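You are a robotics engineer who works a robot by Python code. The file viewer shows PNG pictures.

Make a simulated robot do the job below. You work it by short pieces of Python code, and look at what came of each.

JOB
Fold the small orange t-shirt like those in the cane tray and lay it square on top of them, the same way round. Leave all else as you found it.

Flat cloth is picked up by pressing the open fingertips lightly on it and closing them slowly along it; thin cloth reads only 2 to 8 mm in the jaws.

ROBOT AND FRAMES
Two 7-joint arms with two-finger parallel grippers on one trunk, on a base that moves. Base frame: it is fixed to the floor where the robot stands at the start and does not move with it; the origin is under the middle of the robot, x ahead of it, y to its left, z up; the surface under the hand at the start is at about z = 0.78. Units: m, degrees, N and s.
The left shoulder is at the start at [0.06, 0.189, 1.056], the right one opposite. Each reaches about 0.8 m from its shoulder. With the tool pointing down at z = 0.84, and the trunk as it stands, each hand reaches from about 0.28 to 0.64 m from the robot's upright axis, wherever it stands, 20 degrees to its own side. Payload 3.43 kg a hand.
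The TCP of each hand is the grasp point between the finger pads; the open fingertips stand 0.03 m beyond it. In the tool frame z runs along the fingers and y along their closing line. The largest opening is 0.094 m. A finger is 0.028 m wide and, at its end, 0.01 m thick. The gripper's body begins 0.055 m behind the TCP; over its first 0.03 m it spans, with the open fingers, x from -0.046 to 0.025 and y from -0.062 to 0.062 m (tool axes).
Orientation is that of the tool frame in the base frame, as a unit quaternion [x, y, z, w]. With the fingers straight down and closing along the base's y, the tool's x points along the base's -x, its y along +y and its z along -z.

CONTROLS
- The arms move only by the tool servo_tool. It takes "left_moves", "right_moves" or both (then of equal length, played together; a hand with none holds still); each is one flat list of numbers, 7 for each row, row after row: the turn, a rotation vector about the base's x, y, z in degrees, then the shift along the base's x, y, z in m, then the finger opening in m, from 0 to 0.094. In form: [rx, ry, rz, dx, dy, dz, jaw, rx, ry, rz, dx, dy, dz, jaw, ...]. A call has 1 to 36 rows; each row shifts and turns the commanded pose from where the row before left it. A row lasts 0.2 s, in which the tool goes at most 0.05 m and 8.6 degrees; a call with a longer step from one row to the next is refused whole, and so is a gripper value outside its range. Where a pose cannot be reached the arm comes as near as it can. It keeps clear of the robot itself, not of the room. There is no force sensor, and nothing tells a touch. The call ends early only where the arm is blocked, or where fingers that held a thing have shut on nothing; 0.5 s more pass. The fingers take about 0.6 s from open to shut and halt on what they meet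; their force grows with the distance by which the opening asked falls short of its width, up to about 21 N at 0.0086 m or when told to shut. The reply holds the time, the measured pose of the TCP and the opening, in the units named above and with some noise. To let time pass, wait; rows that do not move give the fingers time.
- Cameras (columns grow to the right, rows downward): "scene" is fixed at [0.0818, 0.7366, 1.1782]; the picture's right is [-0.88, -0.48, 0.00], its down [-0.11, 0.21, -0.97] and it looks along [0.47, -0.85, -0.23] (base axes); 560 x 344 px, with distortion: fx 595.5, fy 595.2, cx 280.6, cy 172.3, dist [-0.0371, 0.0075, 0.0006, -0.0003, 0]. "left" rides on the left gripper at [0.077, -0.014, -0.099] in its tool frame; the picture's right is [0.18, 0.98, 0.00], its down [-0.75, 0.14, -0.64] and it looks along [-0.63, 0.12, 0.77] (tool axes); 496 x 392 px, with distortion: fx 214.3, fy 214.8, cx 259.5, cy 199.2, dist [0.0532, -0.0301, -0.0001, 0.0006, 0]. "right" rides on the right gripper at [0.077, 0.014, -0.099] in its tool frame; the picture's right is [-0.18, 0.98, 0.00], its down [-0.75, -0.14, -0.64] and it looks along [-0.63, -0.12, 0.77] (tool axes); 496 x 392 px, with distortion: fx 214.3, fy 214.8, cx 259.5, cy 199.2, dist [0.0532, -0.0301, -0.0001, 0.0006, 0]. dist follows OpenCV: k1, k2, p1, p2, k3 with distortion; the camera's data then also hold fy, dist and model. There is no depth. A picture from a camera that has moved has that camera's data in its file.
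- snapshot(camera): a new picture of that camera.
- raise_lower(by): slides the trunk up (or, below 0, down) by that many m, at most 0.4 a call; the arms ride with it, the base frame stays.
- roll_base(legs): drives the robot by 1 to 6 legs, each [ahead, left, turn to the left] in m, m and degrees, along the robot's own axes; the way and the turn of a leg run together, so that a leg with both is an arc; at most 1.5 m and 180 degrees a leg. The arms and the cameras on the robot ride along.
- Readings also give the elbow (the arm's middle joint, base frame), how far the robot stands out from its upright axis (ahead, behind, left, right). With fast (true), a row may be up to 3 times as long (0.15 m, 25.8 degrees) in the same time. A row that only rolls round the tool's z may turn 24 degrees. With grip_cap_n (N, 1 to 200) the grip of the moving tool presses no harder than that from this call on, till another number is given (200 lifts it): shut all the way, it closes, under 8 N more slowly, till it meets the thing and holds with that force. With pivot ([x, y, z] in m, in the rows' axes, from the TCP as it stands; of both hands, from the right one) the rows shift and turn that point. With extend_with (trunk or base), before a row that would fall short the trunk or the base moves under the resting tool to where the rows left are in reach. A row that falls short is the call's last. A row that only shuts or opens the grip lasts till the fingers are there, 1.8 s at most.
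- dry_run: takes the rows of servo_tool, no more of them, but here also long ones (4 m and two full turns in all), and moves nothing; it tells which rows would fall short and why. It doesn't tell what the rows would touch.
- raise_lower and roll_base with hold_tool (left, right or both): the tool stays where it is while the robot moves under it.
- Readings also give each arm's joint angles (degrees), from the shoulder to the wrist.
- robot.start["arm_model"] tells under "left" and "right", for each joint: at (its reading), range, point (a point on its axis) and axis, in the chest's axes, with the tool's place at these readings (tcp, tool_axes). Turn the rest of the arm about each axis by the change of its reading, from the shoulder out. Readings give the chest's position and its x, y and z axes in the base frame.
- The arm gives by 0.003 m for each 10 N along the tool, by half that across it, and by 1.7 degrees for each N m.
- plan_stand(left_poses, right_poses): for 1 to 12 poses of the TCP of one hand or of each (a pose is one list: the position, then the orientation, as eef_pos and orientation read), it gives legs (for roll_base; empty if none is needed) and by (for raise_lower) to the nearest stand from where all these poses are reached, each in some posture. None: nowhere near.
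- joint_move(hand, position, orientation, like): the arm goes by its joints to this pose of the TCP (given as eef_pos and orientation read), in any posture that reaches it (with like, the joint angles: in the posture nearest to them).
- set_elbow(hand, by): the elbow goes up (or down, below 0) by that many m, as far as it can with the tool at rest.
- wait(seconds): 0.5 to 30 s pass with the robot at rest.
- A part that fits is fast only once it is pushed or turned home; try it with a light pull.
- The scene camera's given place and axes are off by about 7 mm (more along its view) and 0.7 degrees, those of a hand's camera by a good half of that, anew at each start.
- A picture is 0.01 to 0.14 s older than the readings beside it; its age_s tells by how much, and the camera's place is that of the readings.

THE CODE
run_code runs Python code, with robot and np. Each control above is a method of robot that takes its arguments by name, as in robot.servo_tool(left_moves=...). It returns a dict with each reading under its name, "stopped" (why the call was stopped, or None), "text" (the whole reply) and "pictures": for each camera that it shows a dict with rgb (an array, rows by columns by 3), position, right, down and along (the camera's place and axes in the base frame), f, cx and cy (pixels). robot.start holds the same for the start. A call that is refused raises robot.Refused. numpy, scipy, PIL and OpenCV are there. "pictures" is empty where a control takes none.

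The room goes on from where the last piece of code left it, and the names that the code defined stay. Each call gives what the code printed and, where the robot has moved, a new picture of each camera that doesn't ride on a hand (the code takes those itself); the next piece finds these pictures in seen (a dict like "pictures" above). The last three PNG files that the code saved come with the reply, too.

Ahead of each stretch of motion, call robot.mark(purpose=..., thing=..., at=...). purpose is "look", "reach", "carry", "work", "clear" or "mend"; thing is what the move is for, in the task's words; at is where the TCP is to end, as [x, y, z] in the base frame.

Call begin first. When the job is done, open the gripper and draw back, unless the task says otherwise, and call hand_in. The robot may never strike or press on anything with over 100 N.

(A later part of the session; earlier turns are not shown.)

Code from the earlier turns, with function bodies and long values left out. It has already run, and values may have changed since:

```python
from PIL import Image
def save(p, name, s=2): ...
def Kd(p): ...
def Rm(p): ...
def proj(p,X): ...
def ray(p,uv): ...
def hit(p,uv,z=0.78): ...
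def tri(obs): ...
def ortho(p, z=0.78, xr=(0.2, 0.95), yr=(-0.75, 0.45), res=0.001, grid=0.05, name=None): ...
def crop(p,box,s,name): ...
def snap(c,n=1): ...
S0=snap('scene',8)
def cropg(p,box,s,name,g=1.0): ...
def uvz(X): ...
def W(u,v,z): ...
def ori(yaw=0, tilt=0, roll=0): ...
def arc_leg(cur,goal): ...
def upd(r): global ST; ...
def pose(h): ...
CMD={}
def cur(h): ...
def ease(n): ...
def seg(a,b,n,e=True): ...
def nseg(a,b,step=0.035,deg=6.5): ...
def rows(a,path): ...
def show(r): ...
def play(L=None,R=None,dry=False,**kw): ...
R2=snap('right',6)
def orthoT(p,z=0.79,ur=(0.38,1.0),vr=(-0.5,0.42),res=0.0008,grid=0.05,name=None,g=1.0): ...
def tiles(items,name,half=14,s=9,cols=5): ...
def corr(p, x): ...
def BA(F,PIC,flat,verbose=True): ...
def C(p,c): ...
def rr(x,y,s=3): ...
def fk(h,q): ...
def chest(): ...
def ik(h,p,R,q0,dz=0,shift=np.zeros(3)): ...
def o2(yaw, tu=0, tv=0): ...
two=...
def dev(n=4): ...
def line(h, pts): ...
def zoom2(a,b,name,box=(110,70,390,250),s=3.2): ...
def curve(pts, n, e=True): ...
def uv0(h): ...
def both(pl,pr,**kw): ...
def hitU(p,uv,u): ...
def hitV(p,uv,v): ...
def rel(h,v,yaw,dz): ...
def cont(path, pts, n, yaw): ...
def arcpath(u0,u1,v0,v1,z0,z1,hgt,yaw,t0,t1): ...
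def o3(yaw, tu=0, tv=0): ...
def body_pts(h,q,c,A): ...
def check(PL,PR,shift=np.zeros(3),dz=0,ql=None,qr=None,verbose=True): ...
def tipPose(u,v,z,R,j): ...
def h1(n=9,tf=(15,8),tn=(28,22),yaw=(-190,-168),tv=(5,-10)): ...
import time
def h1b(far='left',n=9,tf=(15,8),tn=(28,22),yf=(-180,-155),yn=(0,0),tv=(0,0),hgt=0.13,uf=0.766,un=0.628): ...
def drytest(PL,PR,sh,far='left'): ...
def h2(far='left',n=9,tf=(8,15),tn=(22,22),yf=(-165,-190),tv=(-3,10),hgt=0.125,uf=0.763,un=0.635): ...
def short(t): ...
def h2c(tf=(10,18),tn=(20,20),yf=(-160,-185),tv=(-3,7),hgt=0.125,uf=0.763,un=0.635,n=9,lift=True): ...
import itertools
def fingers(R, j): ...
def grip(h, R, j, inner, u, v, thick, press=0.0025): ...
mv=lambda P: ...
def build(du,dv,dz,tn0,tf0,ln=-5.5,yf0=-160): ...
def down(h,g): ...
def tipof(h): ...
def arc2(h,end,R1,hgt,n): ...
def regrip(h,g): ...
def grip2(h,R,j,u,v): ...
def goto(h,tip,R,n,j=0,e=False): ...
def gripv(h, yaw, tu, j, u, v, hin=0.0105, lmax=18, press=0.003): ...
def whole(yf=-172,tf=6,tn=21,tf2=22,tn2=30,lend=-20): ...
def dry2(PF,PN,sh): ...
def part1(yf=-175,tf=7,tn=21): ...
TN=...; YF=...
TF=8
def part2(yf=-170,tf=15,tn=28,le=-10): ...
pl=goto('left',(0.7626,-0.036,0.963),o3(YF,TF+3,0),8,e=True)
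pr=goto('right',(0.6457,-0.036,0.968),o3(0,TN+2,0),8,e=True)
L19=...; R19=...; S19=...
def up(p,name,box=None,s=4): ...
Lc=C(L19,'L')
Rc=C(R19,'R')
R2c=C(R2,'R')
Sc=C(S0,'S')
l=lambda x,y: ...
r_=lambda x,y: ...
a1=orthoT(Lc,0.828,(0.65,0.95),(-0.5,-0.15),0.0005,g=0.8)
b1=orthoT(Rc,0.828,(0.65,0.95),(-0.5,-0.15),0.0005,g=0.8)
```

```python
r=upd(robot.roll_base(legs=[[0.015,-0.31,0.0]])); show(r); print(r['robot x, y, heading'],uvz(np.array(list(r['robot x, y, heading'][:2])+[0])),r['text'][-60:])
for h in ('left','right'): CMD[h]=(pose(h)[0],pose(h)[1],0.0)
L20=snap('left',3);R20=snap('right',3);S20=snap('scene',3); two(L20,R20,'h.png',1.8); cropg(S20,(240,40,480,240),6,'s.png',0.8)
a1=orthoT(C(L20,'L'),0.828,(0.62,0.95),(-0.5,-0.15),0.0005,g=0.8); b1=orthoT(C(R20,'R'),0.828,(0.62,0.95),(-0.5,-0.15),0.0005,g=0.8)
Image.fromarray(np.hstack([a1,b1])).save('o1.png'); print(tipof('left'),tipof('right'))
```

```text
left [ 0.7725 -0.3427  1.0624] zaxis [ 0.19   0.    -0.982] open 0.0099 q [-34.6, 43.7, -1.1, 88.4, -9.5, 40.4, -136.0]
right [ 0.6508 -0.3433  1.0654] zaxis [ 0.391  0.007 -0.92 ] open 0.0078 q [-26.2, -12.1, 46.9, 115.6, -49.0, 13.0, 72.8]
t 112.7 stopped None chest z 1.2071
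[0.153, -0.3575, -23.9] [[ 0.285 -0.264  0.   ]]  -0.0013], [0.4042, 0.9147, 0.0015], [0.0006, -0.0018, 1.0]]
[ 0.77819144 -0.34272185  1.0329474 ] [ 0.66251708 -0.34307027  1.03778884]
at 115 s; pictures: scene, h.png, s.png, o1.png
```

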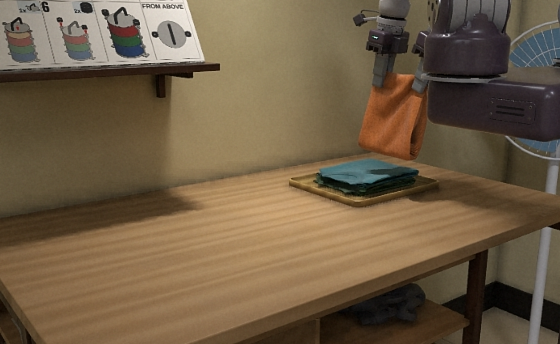

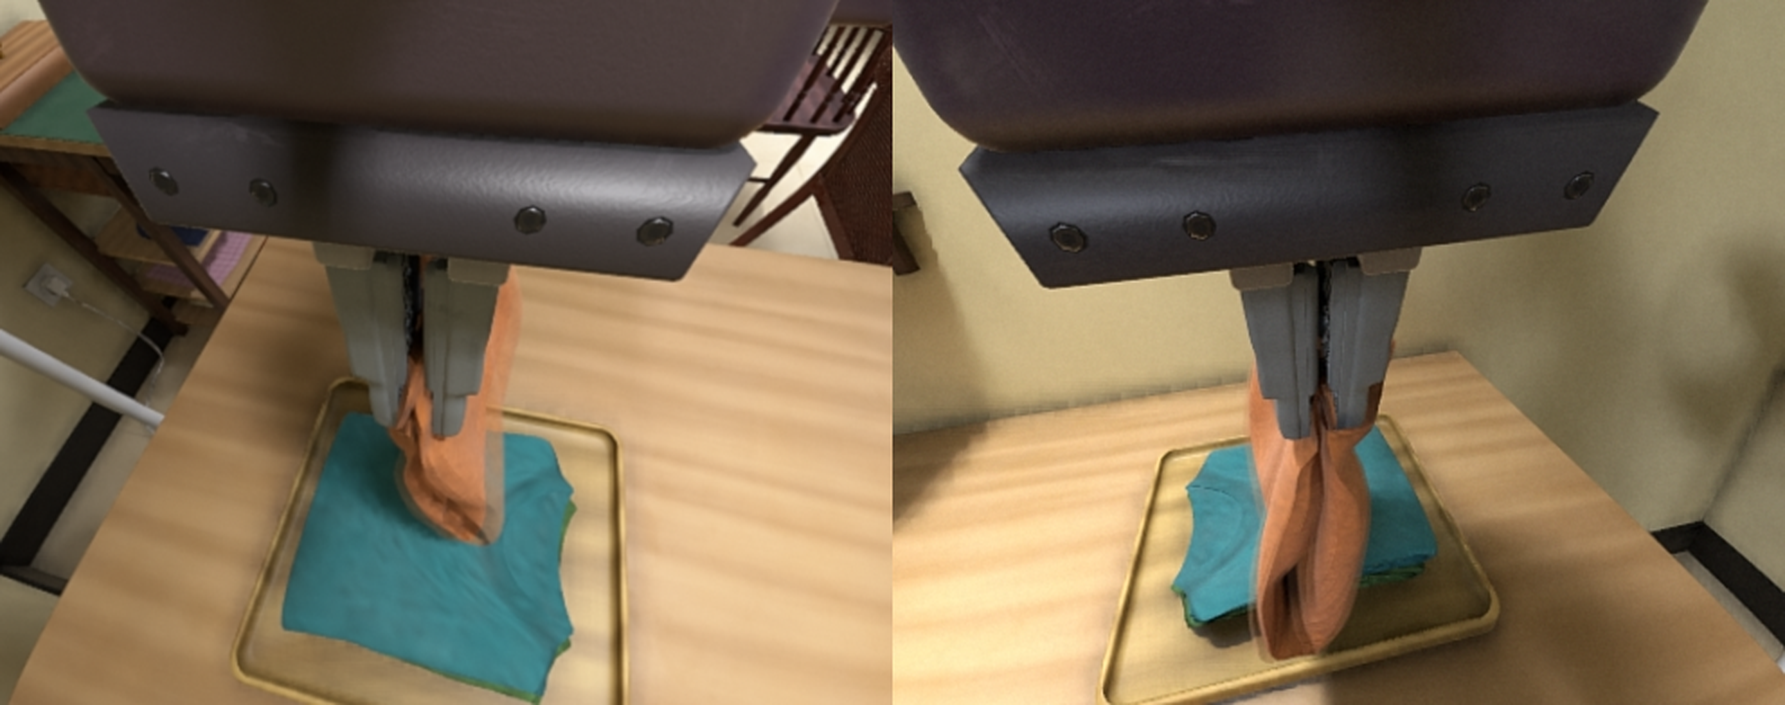

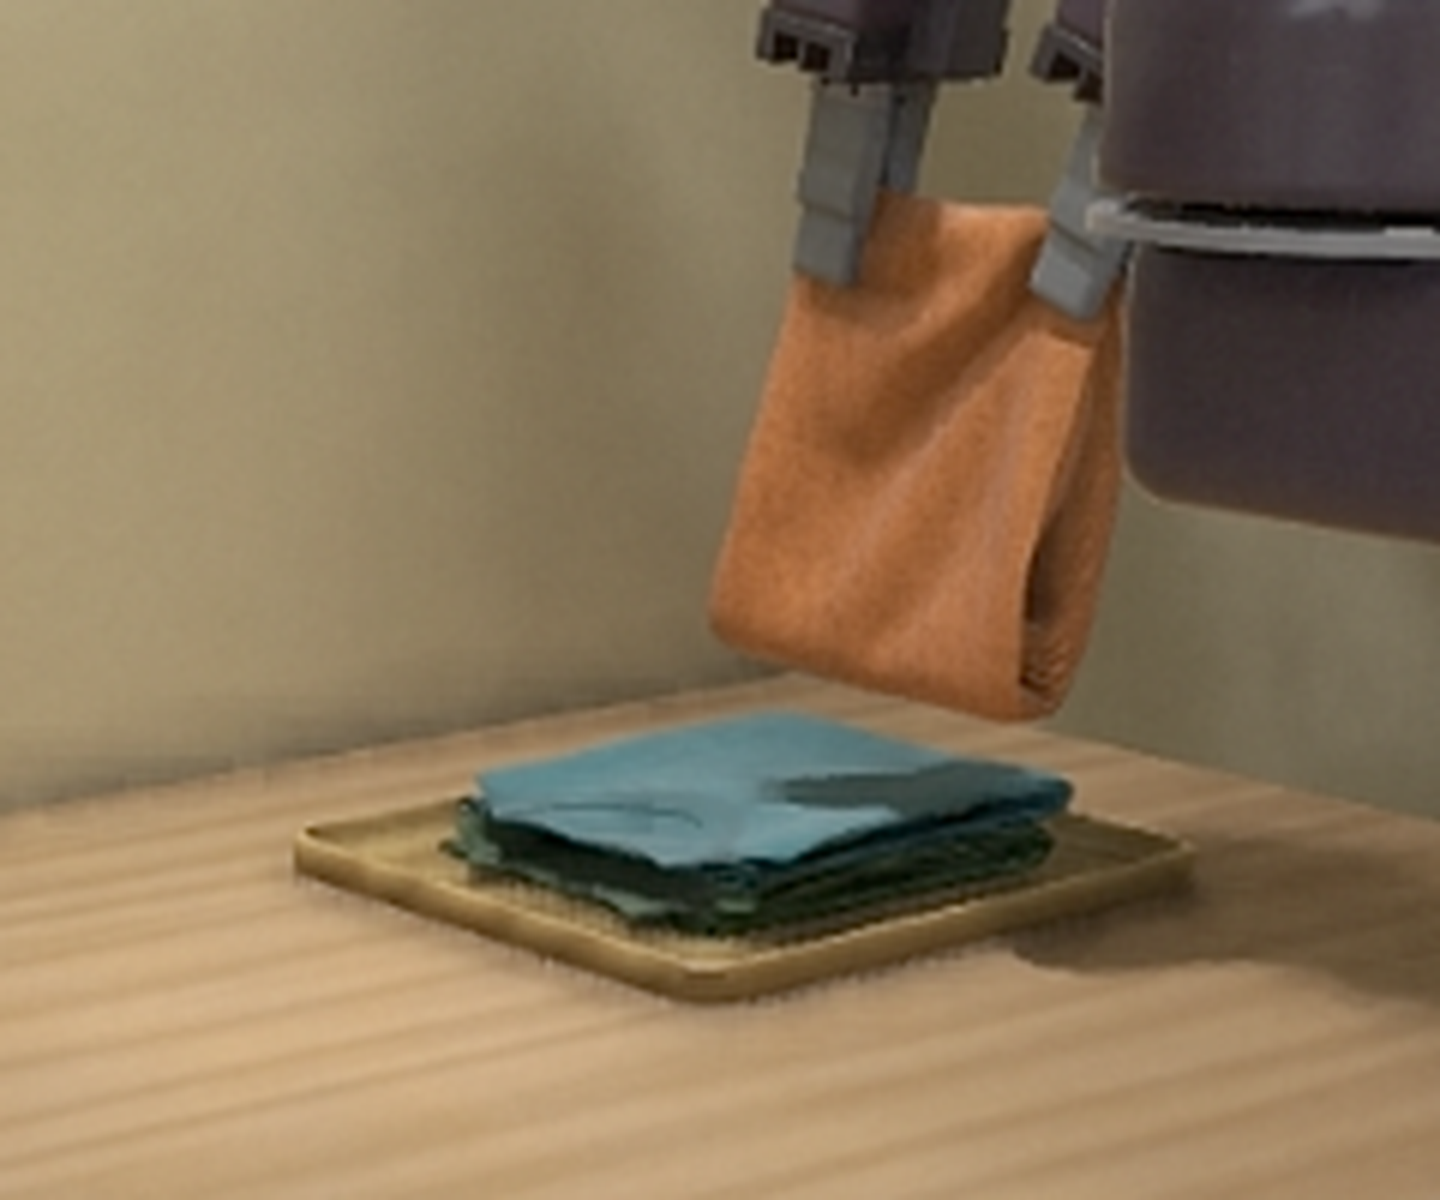

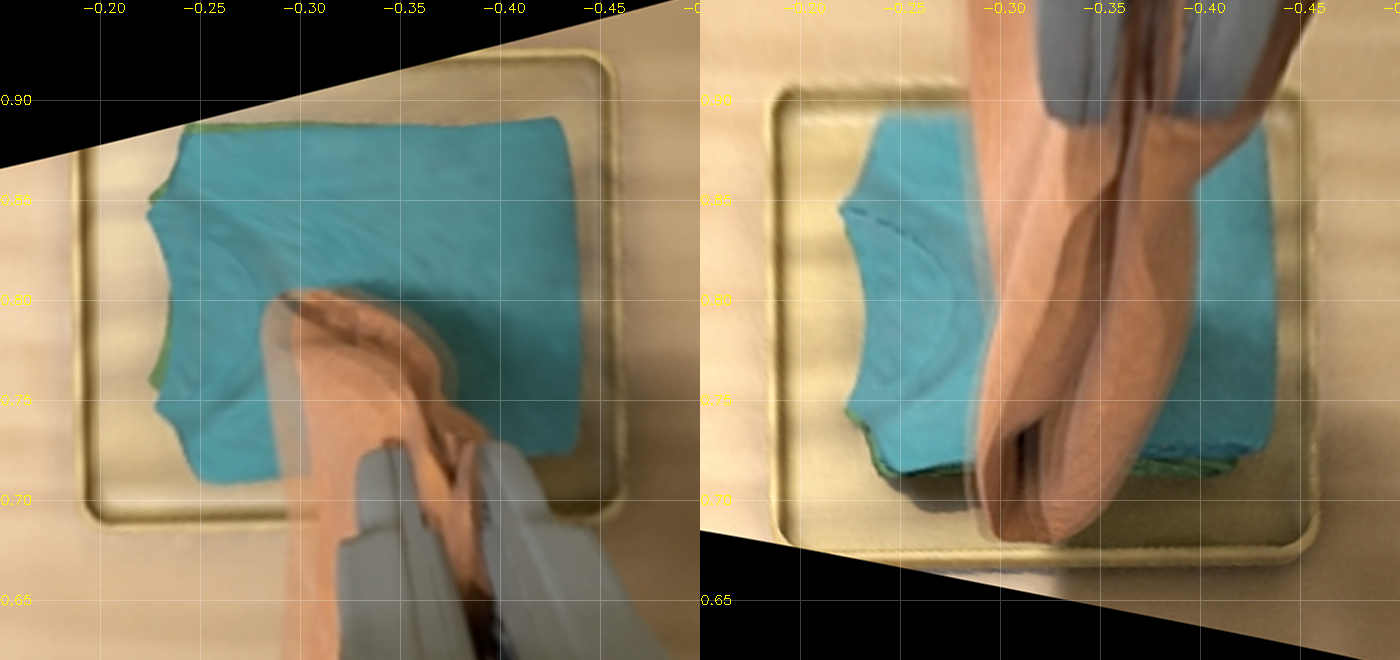

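```python
def laypath(tf,tn,l0=-14,l1=-14,yf=-175,e=4,n1=10,n2=16):
    t0=tipof('left'); 
    hov=(0.856,-0.443,0.988)
    p1=goto('left',hov,o3(yf,tf+e,l0),n1,e=True); q1=goto('right',(hov[0]-0.118,hov[1],hov[2]+0.002),o3(0,tn+e,l0),n1,e=True)
    key=[(0.856,-0.443,0.988,e,l0),(0.856,-0.436,0.976,e,l0),(0.858,-0.405,0.964,e*0.8,l0),(0.861,-0.358,0.938,e*0.4,l0),(0.864,-0.315,0.901,0,l1),(0.866,-0.287,0.869,0,l1),(0.867,-0.275,0.850,0,l1)]
    c=curve(key,n2)
    p2=[tipPose(u,v,z,o3(yf,tf+t,l),0) for u,v,z,t,l in c]; q2=[tipPose(u-0.118,v,z+0.003,o3(0,tn+t,l),0) for u,v,z,t,l in c]
    p3=[tipPose(0.867,v,z,o3(yf,tf,l1),0.04) for v,z in ((-0.25,0.86),(-0.22,0.875),(-0.21,0.92))]; q3=[tipPose(0.749,v,z+0.003,o3(0,tn,l1),0.04) for v,z in ((-0.25,0.86),(-0.22,0.875),(-0.21,0.92))]
    return p1,q1,p2,q2,p3,q3
for tf,tn,l0,l1,yf in itertools.product((11,15,19),(25,30),(-14,),(-10,-18),(-170,)):
    p1,q1,p2,q2,p3,q3=laypath(tf,tn,l0,l1,yf,n1=4,n2=7)
    print(tf,tn,l1,short(robot.dry_run(left_moves=rows(cur('left'),p1+p2+p3),right_moves=rows(cur('right'),q1+q2+q3))['text'])[:250])
```

```text
11 25 -10 every row is in reach
11 25 -18 left hand would fall short: row 13 (row 13: joint 4, 7 at its end (1 is at the shoulder); short by 0.035 m and 1.0 degrees) | right hand would fall short: row 13 (row 13: the arm would meet the other arm; short by 0.011 m and 0.0 degrees)
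11 30 -10 every row is in reach
11 30 -18 left hand would fall short: row 13 (row 13: joint 4, 7 at its end (1 is at the shoulder); short by 0.035 m and 1.0 degrees) | right hand would fall short: row 13 (row 13: the arm would meet the other arm; short by 0.015 m and 0.0 degrees)
15 25 -10 every row is in reach
15 25 -18 left hand would fall short: row 12, 13 (row 12: joint 4, 7 at its end (1 is at the shoulder); short by 0.011 m and 1.0 degrees) | right hand would fall short: row 13 (row 13: the arm would meet the other arm; short by 0.011 m and 0.0 degrees)
15 30 -10 every row is in reach
15 30 -18 left hand would fall short: row 12, 13 (row 12: joint 4, 7 at its end (1 is at the shoulder); short by 0.011 m and 1.0 degrees) | right hand would fall short: row 13 (row 13: the arm would meet the other arm; short by 0.01 m and 0.0 degrees)
19 25 -10 every row is in reach
19 25 -18 left hand would fall short: row 11, 12, 13 (row 11: the arm would meet the other arm; short by 0.007 m and 1.0 degrees) | right hand would fall short: row 13 (row 13: the arm would meet the other arm; short by 0.011 m and 0.0 degrees)
19 30 -10 every row is in reach
19 30 -18 left hand would fall short: row 12, 13 (row 12: joint 4, 7 at its end (1 is at the shoulder); short by 0.028 m and 1.0 degrees) | right hand would fall short: row 13 (row 13: the arm would meet the other arm; short by 0.014 m and 0.0 degrees)
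at 115 s; pictures: scene
```

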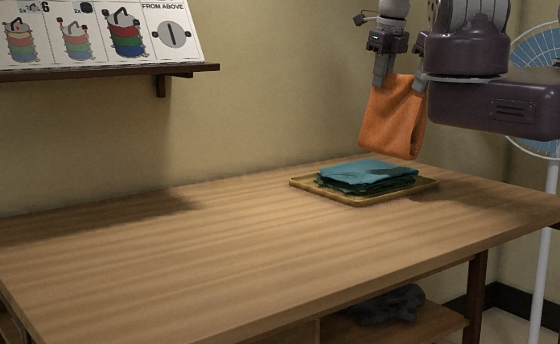

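```python
p1,q1,p2,q2,p3,q3=laypath(11,24,-14,-12,-173)
if both(p1,q1):
    time.sleep(1.0)
    L21=snap('left',1);R21=snap('right',1);S21=snap('scene',1); two(L21,R21,'h.png',1.8); cropg(S21,(240,40,480,240),6,'s.png',0.8)
    a1=orthoT(C(L21,'L'),0.832,(0.62,0.95),(-0.55,-0.2),0.0005,g=0.8); b1=orthoT(C(R21,'R'),0.832,(0.62,0.95),(-0.55,-0.2),0.0005,g=0.8)
    Image.fromarray(np.hstack([a1,b1])).save('o1.png'); print(tipof('left'),tipof('right'))
```

```text
left [ 0.8481 -0.4355  1.0161] zaxis [ 0.251 -0.242 -0.937] open 0.0097 q [-34.7, 65.0, -4.7, 62.1, 5.4, 37.5, -144.3]
right [ 0.7246 -0.4358  1.0147] zaxis [ 0.457 -0.242 -0.856] open 0.0076 q [-13.4, -7.0, 67.3, 92.3, -82.0, 20.2, 94.1]
t 117.7 stopped None chest z 1.2089
[ 0.856 -0.443  0.988] [ 0.738 -0.443  0.99 ]
at 118 s; pictures: scene, h.png, s.png, o1.png
```

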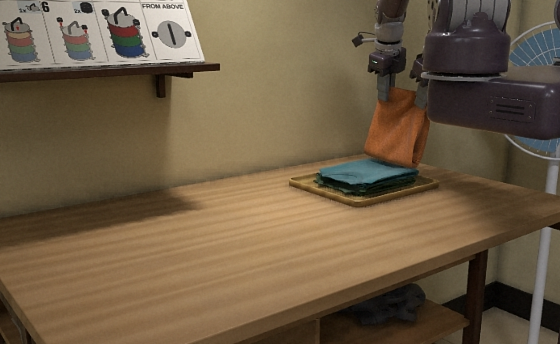

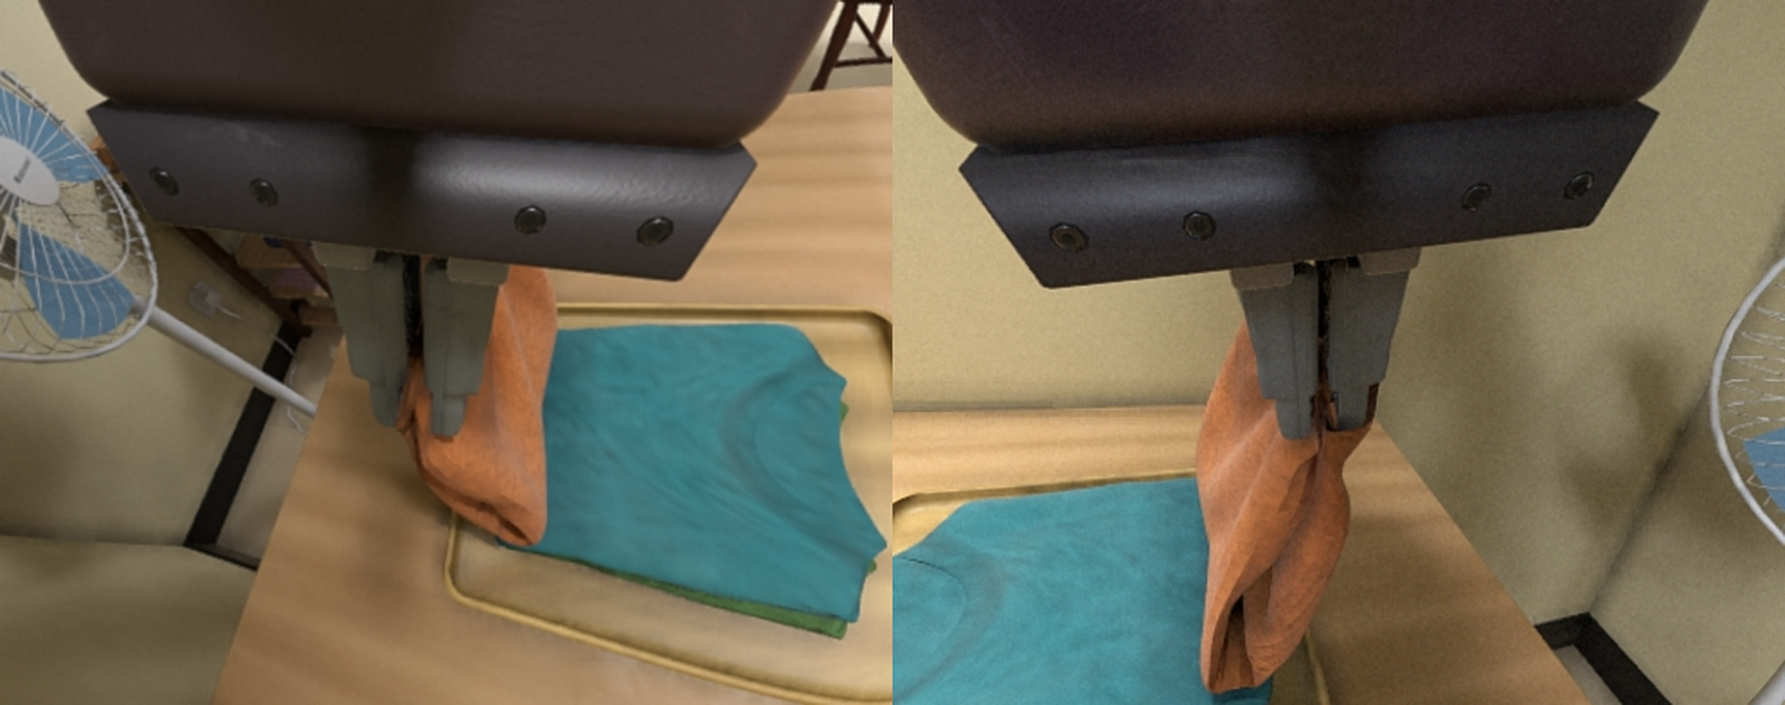

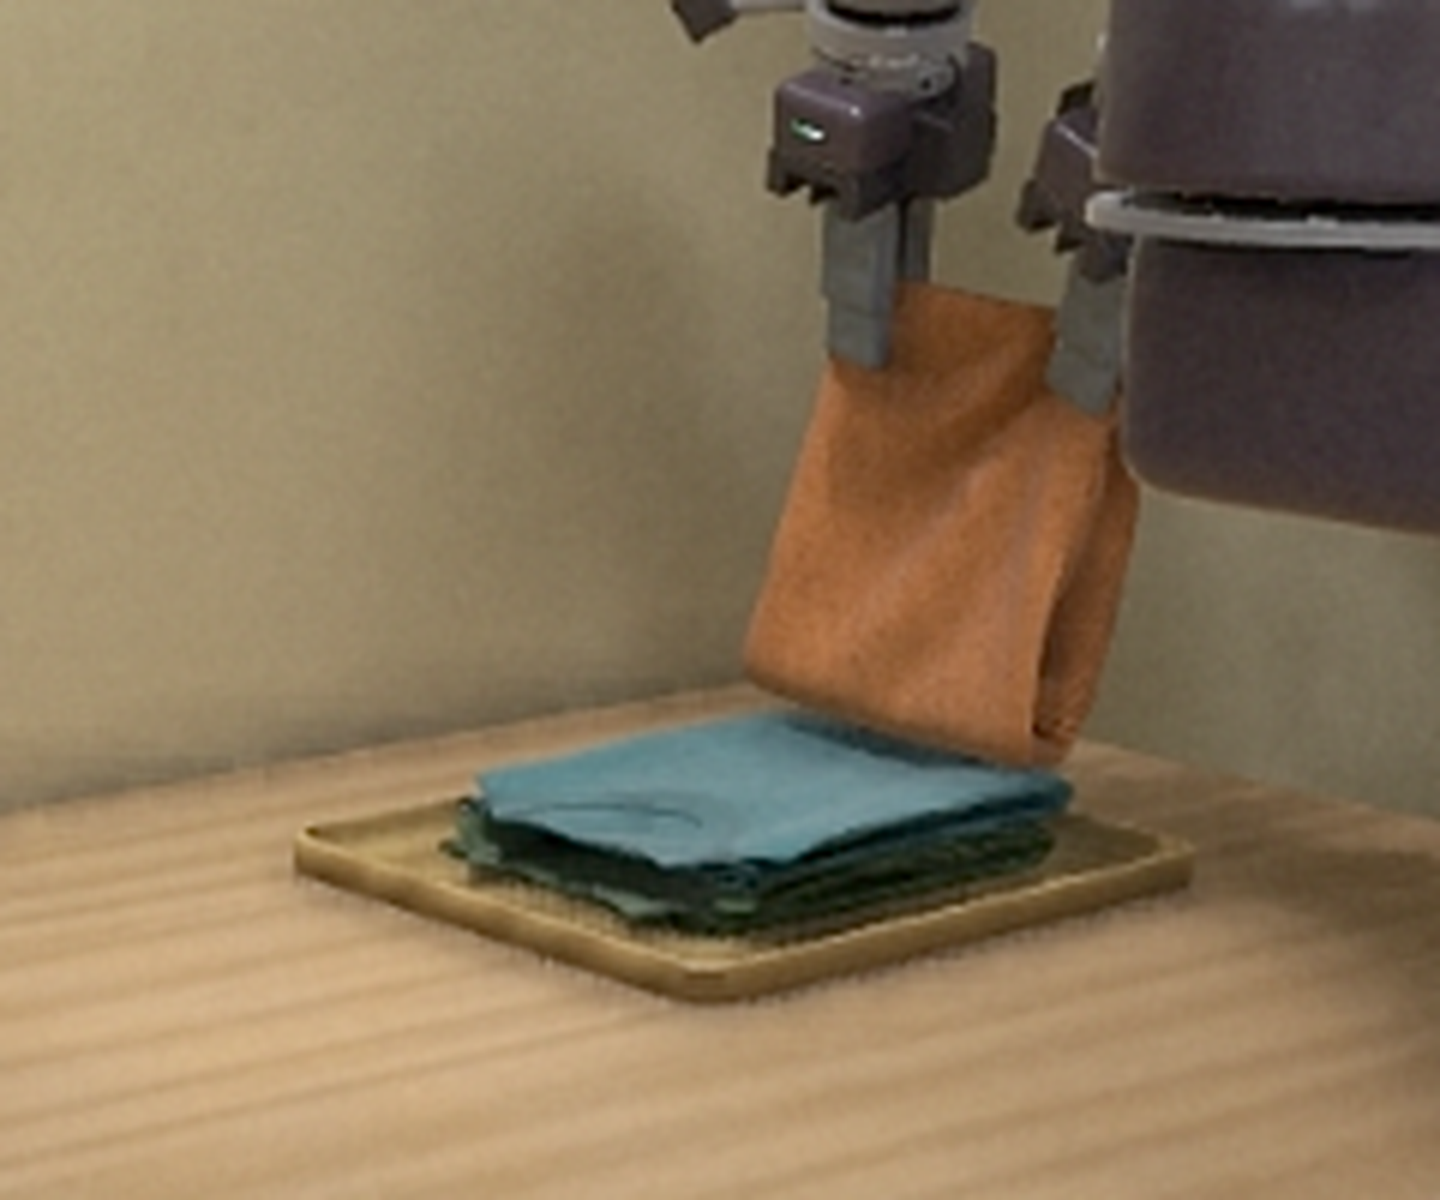

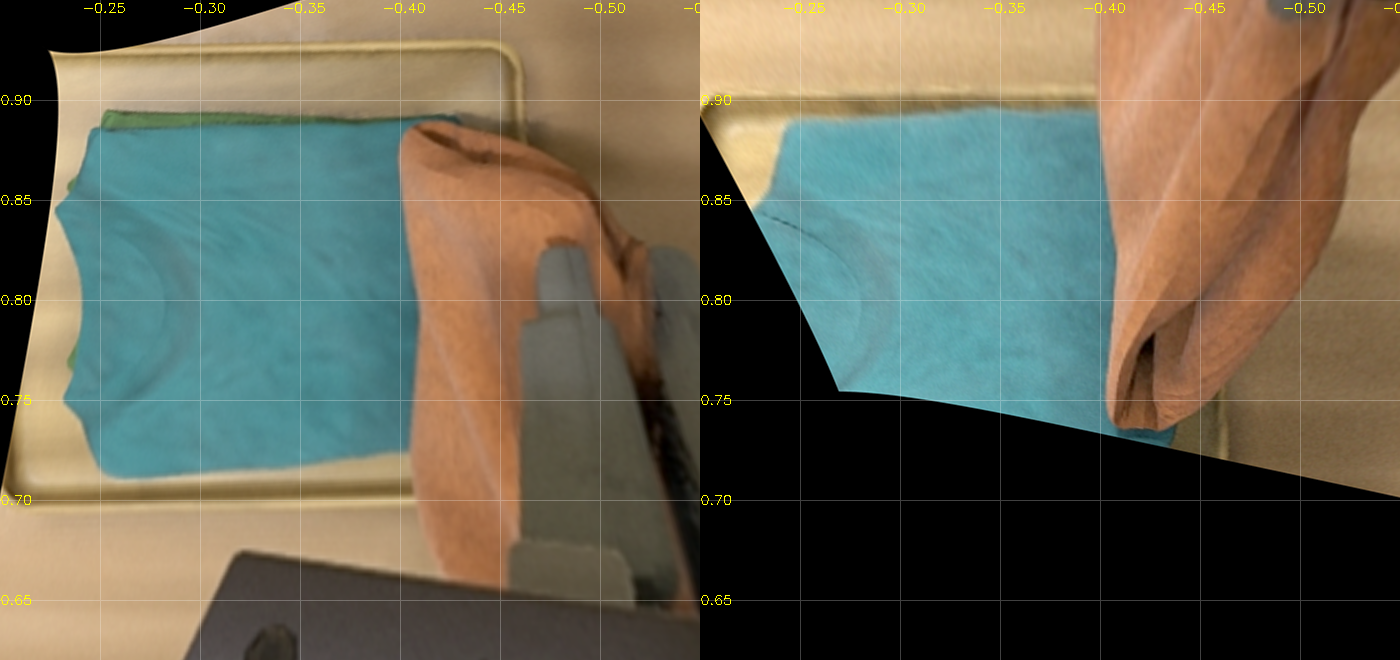

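```python
tf,tn,yf=11,23.5,-173
key=[(0.856,-0.443,0.988,4,-14),(0.853,-0.455,0.984,4,-15),(0.852,-0.452,0.976,4,-15),(0.855,-0.418,0.966,3,-15),(0.859,-0.368,0.941,1.5,-14),(0.864,-0.321,0.904,0,-13),(0.867,-0.290,0.871,0,-12),(0.868,-0.278,0.852,0,-12)]
c=np.vstack([np.array(key[1:3]),curve(key[2:],18)])
p2=[tipPose(u,v,z,o3(yf,tf+t,l),0) for u,v,z,t,l in c]; q2=[tipPose(u-0.1185,v,z+0.003,o3(0,tn+t,l),0) for u,v,z,t,l in c]
robot.mark(purpose='carry',thing='folded orange t-shirt onto the stack in the cane tray',at=list(p2[-1][0]))
if both(p2,q2):
    L22=snap('left',2);R22=snap('right',2);S22=snap('scene',3); two(L22,R22,'h.png',1.8); cropg(S22,(270,100,460,220),8,'s.png',0.8)
    a1=orthoT(C(L22,'L'),0.845,(0.65,0.95),(-0.5,-0.15),0.0005,g=0.8); b1=orthoT(C(R22,'R'),0.845,(0.65,0.95),(-0.5,-0.15),0.0005,g=0.8)
    Image.fromarray(np.hstack([a1,b1])).save('o1.png')
```

```text
left [ 0.8627 -0.2709  0.8804] zaxis [ 0.186 -0.208 -0.96 ] open 0.0097 q [-17.9, 68.7, 6.1, 68.1, 19.9, 24.2, -173.8]
right [ 0.7382 -0.2707  0.8815] zaxis [ 0.389 -0.208 -0.898] open 0.0076 q [-35.8, 33.4, 58.0, 65.5, -66.3, 25.7, 100.0]
t 123.0 stopped None chest z 1.2072
at 126 s; pictures: scene, h.png, s.png, o1.png
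```

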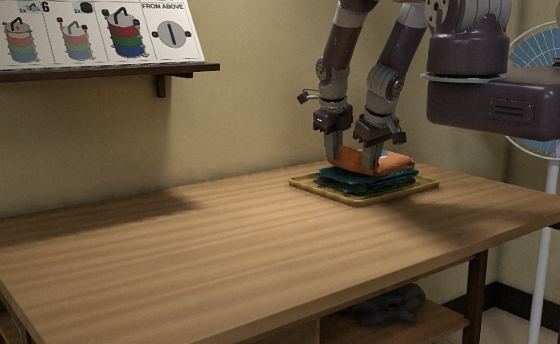

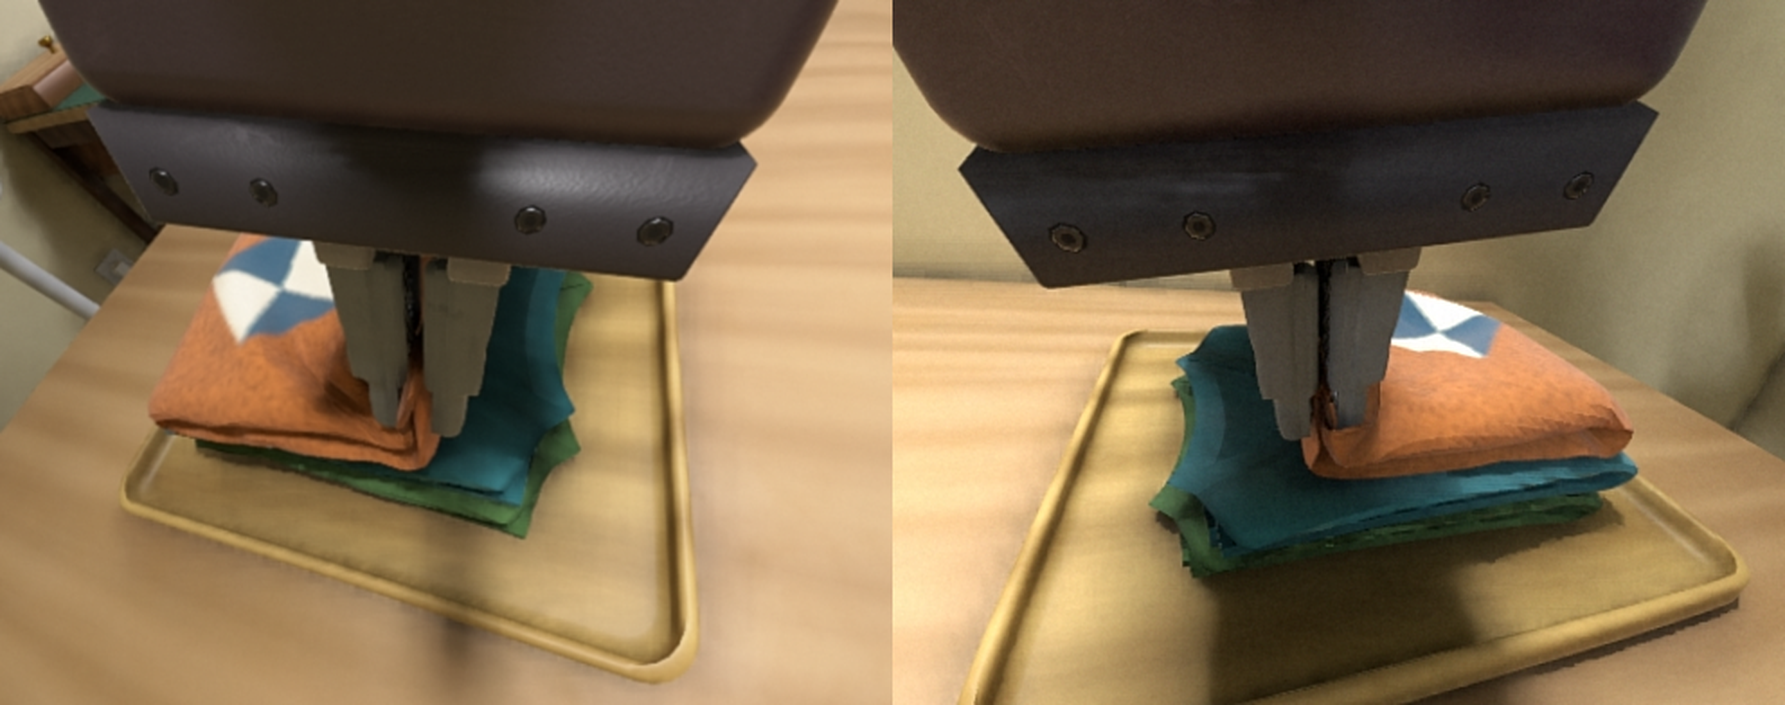

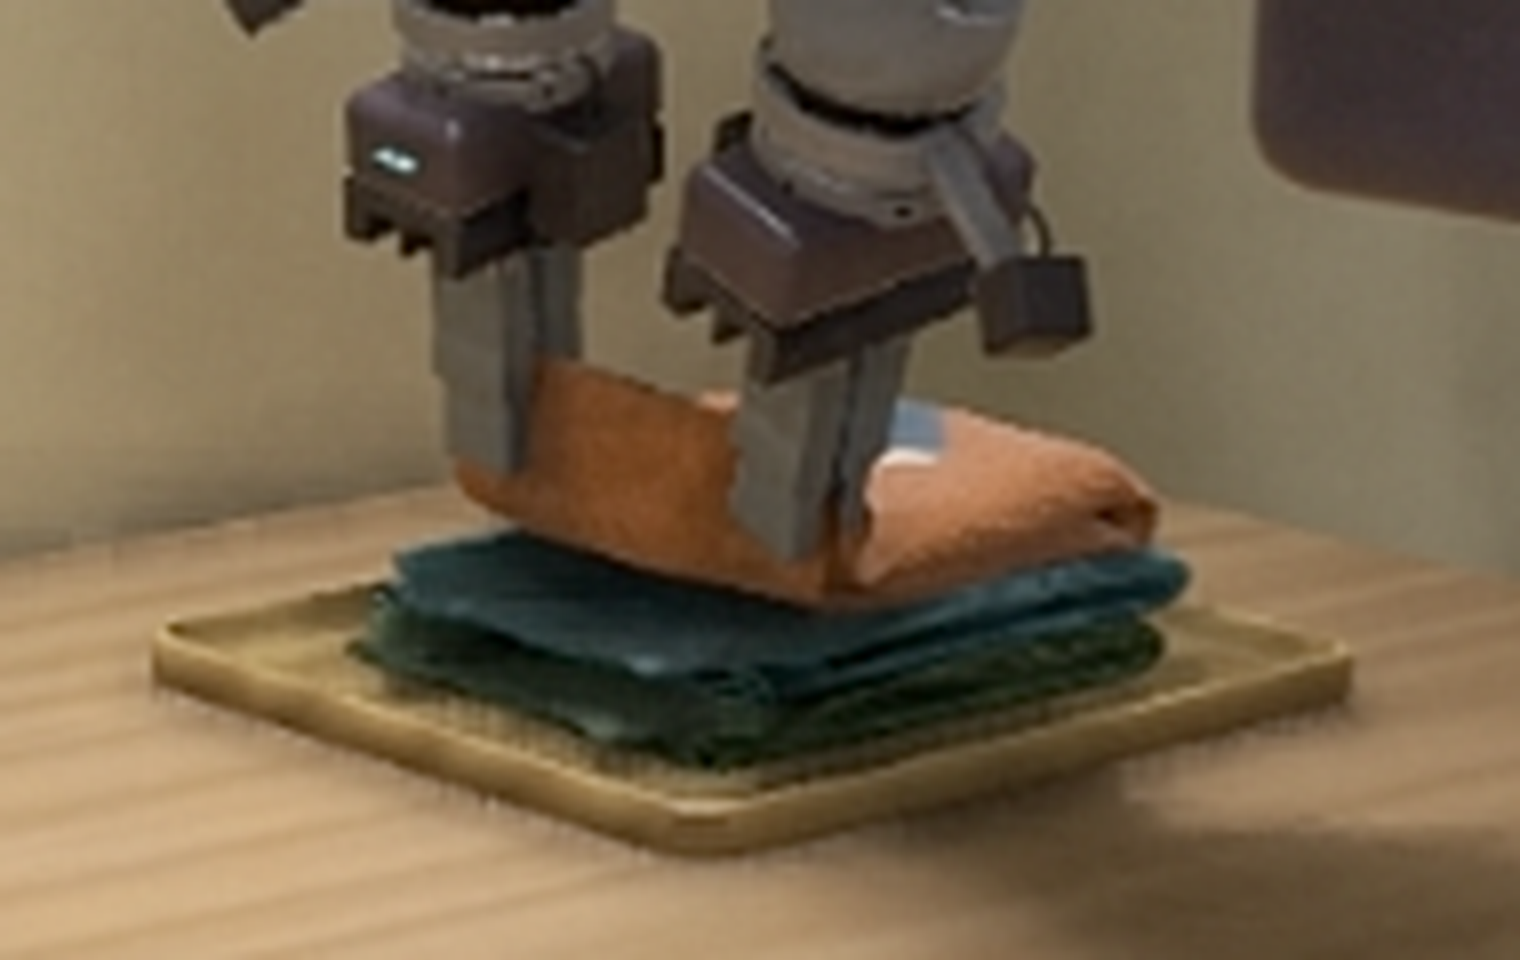

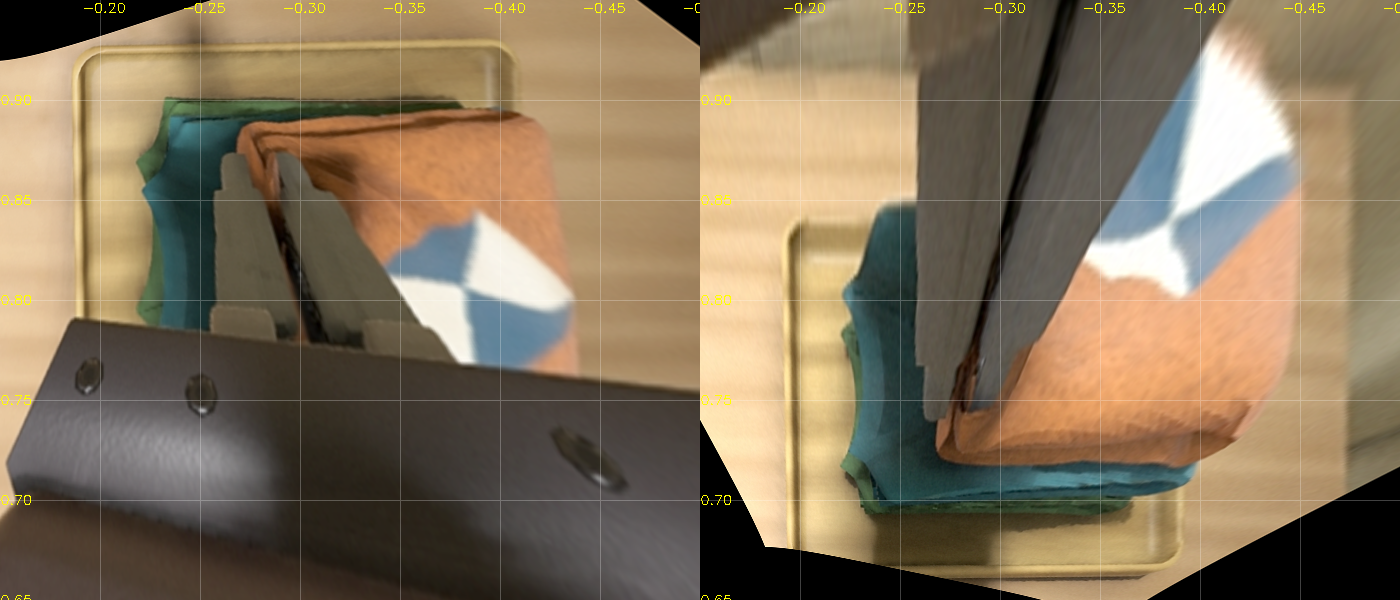

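```python
def relp(u,yaws,tu,dz):
    out=[]
    for (v,z,l,j),y in zip([(-0.283,0.852,-11,0.018),(-0.283,0.853,-10,0.032),(-0.282,0.854,-8,0.046),(-0.279,0.856,-7,0.058),(-0.270,0.859,-6,0.064),(-0.259,0.863,-5,0.064),(-0.250,0.872,-4,0.064),(-0.246,0.890,-2,0.064),(-0.248,0.915,0,0.07),(-0.256,0.940,1,0.08),(-0.265,0.955,2,0.09)],yaws):
        R=o3(y,tu,l); out.append((W(u,v,z+dz)-fingers(R,j)[-1][1],R,j))
    return out
pl=relp(0.868,np.linspace(-172,-163,11),11,0); pr=relp(0.7495,np.zeros(11),24,0.003)
robot.mark(purpose='clear',thing='folded orange t-shirt on the stack',at=list(pl[-1][0]))
if both(pl,pr):
    L23=snap('left',3);R23=snap('right',3);S23=snap('scene',4); two(L23,R23,'h.png',1.8); cropg(S23,(270,100,460,220),8,'s.png',0.8)
    a1=orthoT(C(L23,'L'),0.845,(0.65,0.95),(-0.5,-0.15),0.0005,g=0.8); b1=orthoT(C(R23,'R'),0.845,(0.65,0.95),(-0.5,-0.15),0.0005,g=0.8)
    Image.fromarray(np.hstack([a1,b1])).save('o1.png')
```

```text
left [ 0.8486 -0.2226  0.9829] zaxis [ 0.193  0.03  -0.981] open 0.0895 q [-18.5, 52.4, 5.0, 79.9, -9.5, 33.0, -137.1]
right [ 0.7368 -0.2199  0.9871] zaxis [ 0.408  0.036 -0.912] open 0.0899 q [-36.4, 19.1, 47.2, 82.8, -52.3, 15.8, 85.1]
t 129.9 stopped None chest z 1.2072
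at 130 s; pictures: scene, h.png, s.png, o1.png
```

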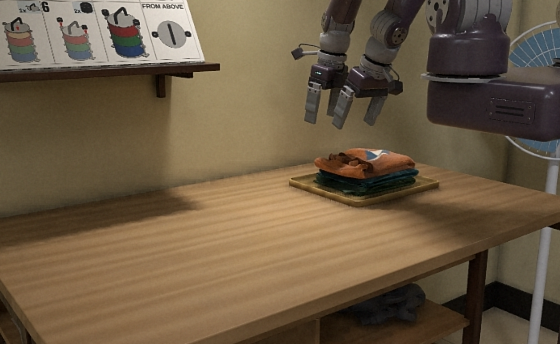

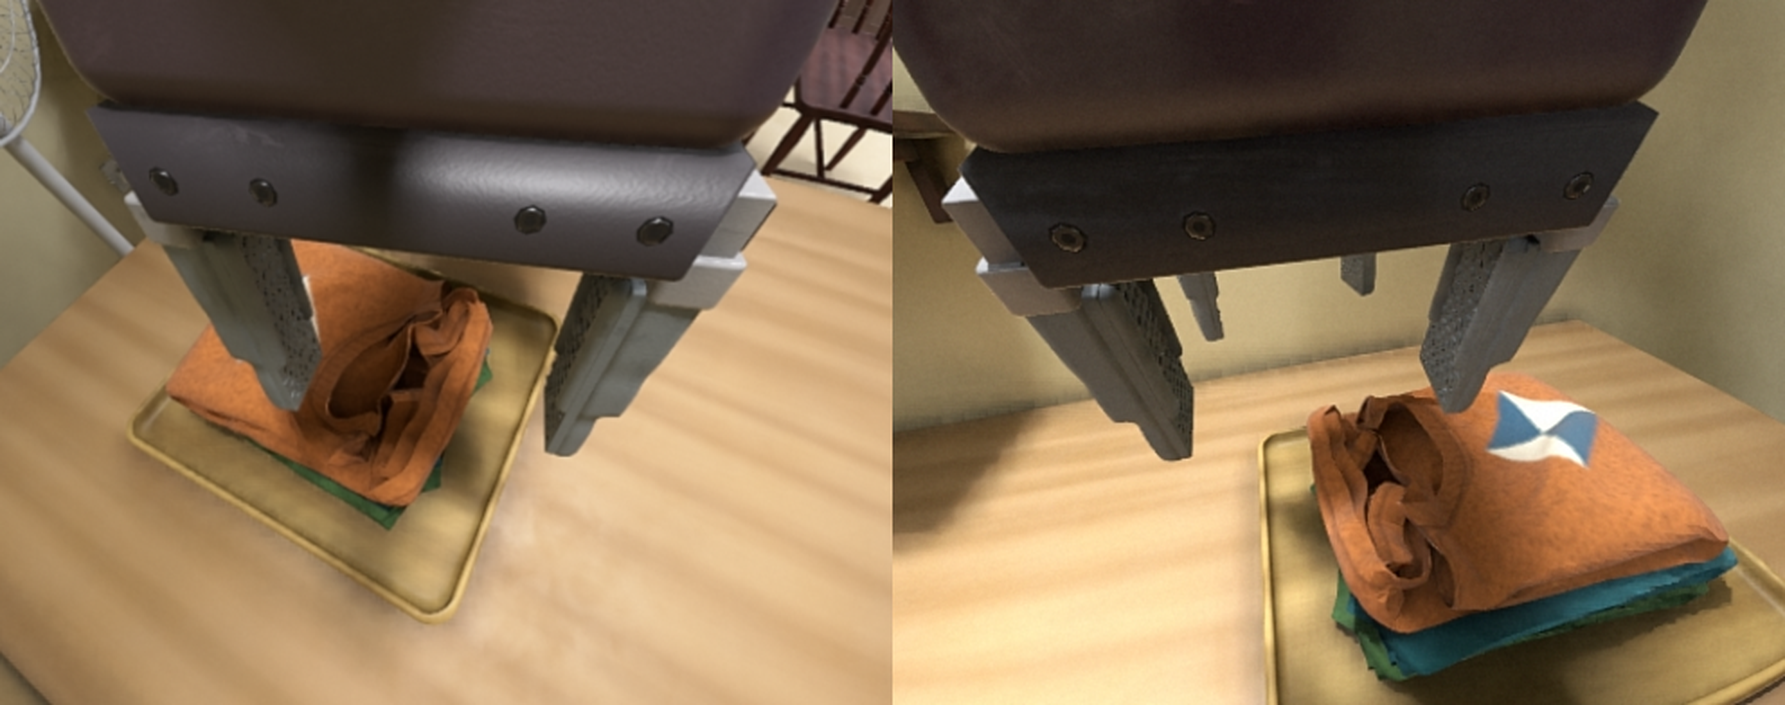

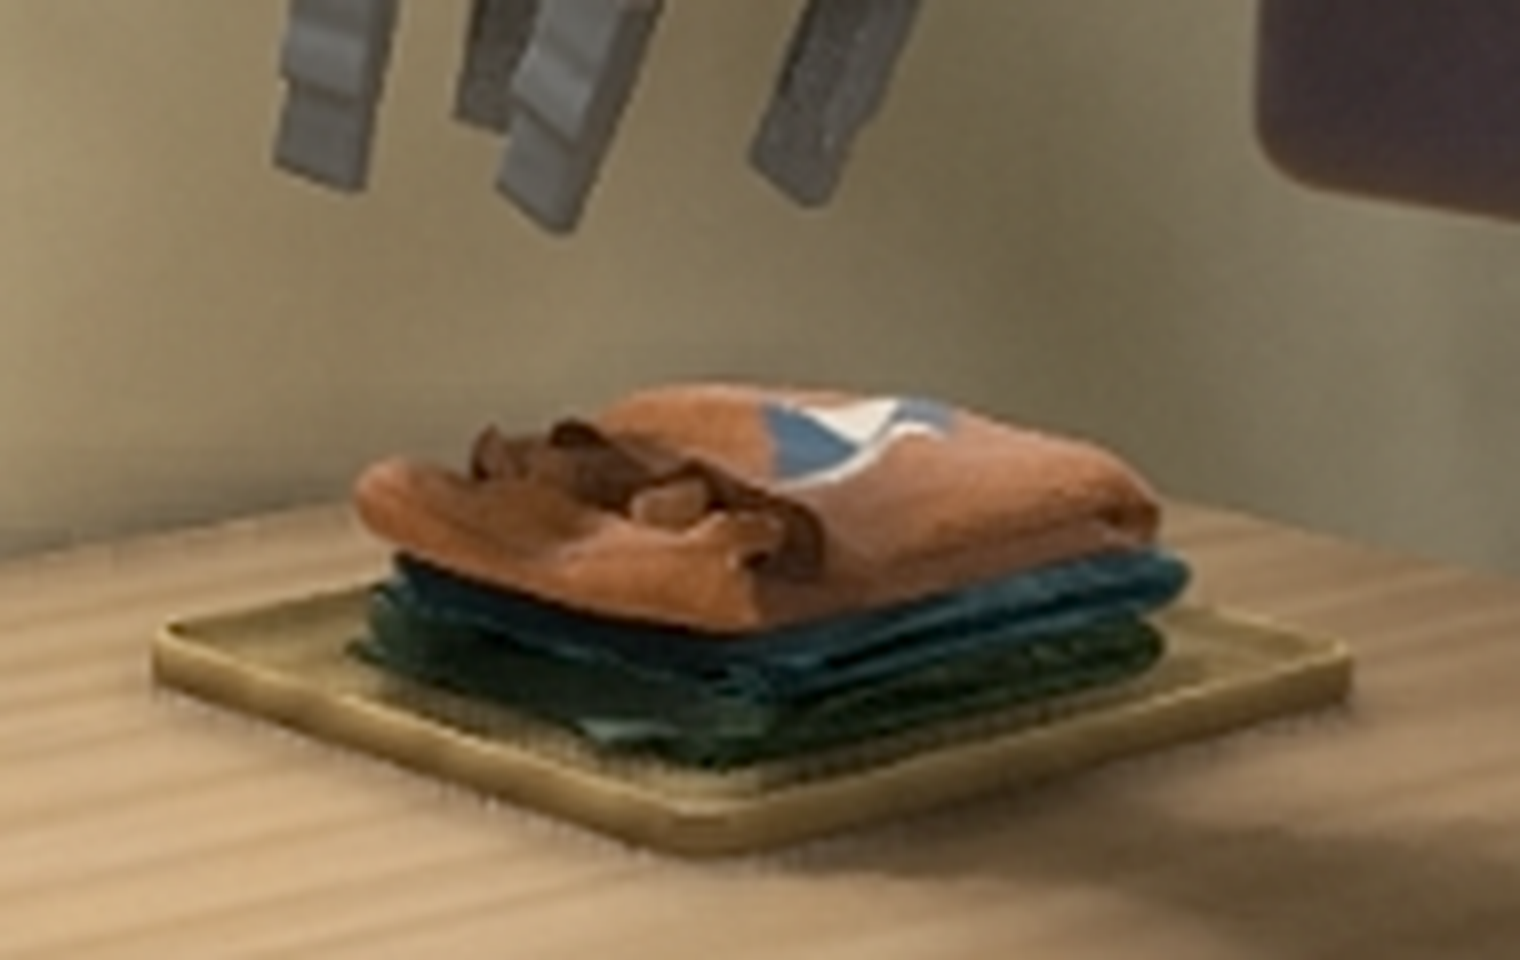

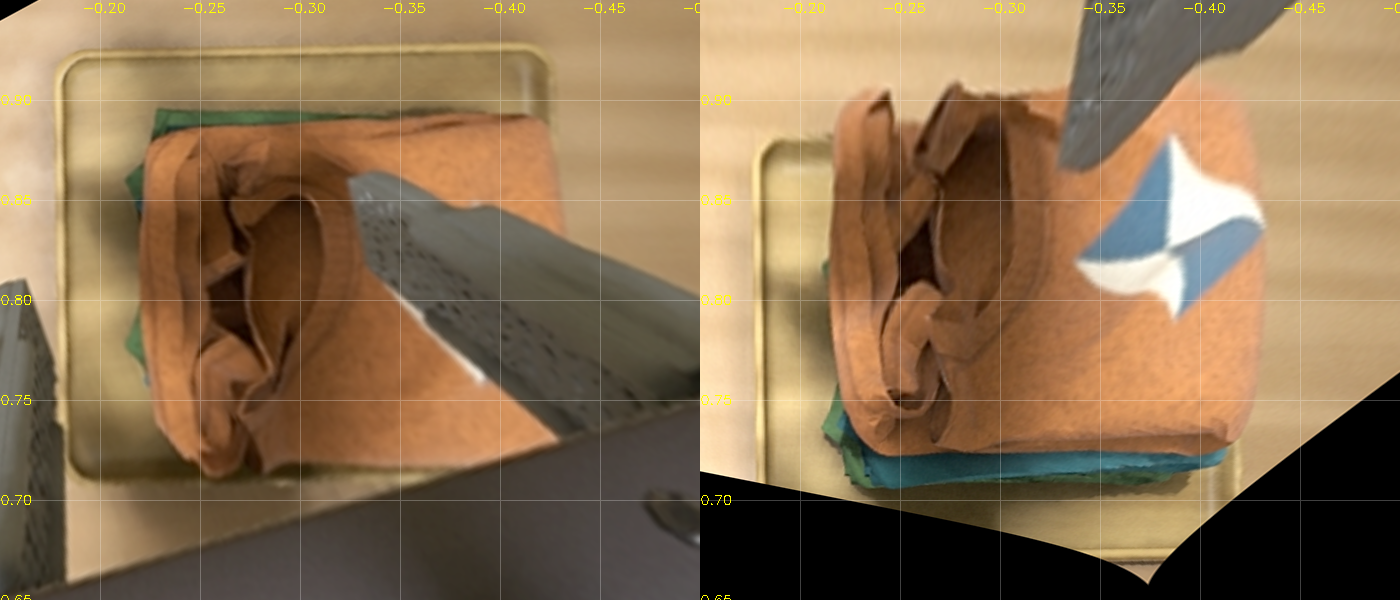

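```python
L23=snap('left',6);R23=snap('right',6)
def upg(p,name,box,s,g=0.7):
    a=(255*(p['rgb'][::-1,::-1]/255.)**g).astype(np.uint8); im=Image.fromarray(a).crop(box)
    im.resize((im.width*s,im.height*s),Image.LANCZOS).save(name)
upg(L23,'a.png',(80,120,300,310),6); upg(R23,'b.png',(215,190,475,390),6)
def q(box,s,x,y): return (495-(box[0]+(x+.5)/s-.5),391-(box[1]+(y+.5)/s-.5))
```

```text
at 130 s; pictures: a.png, b.png
```

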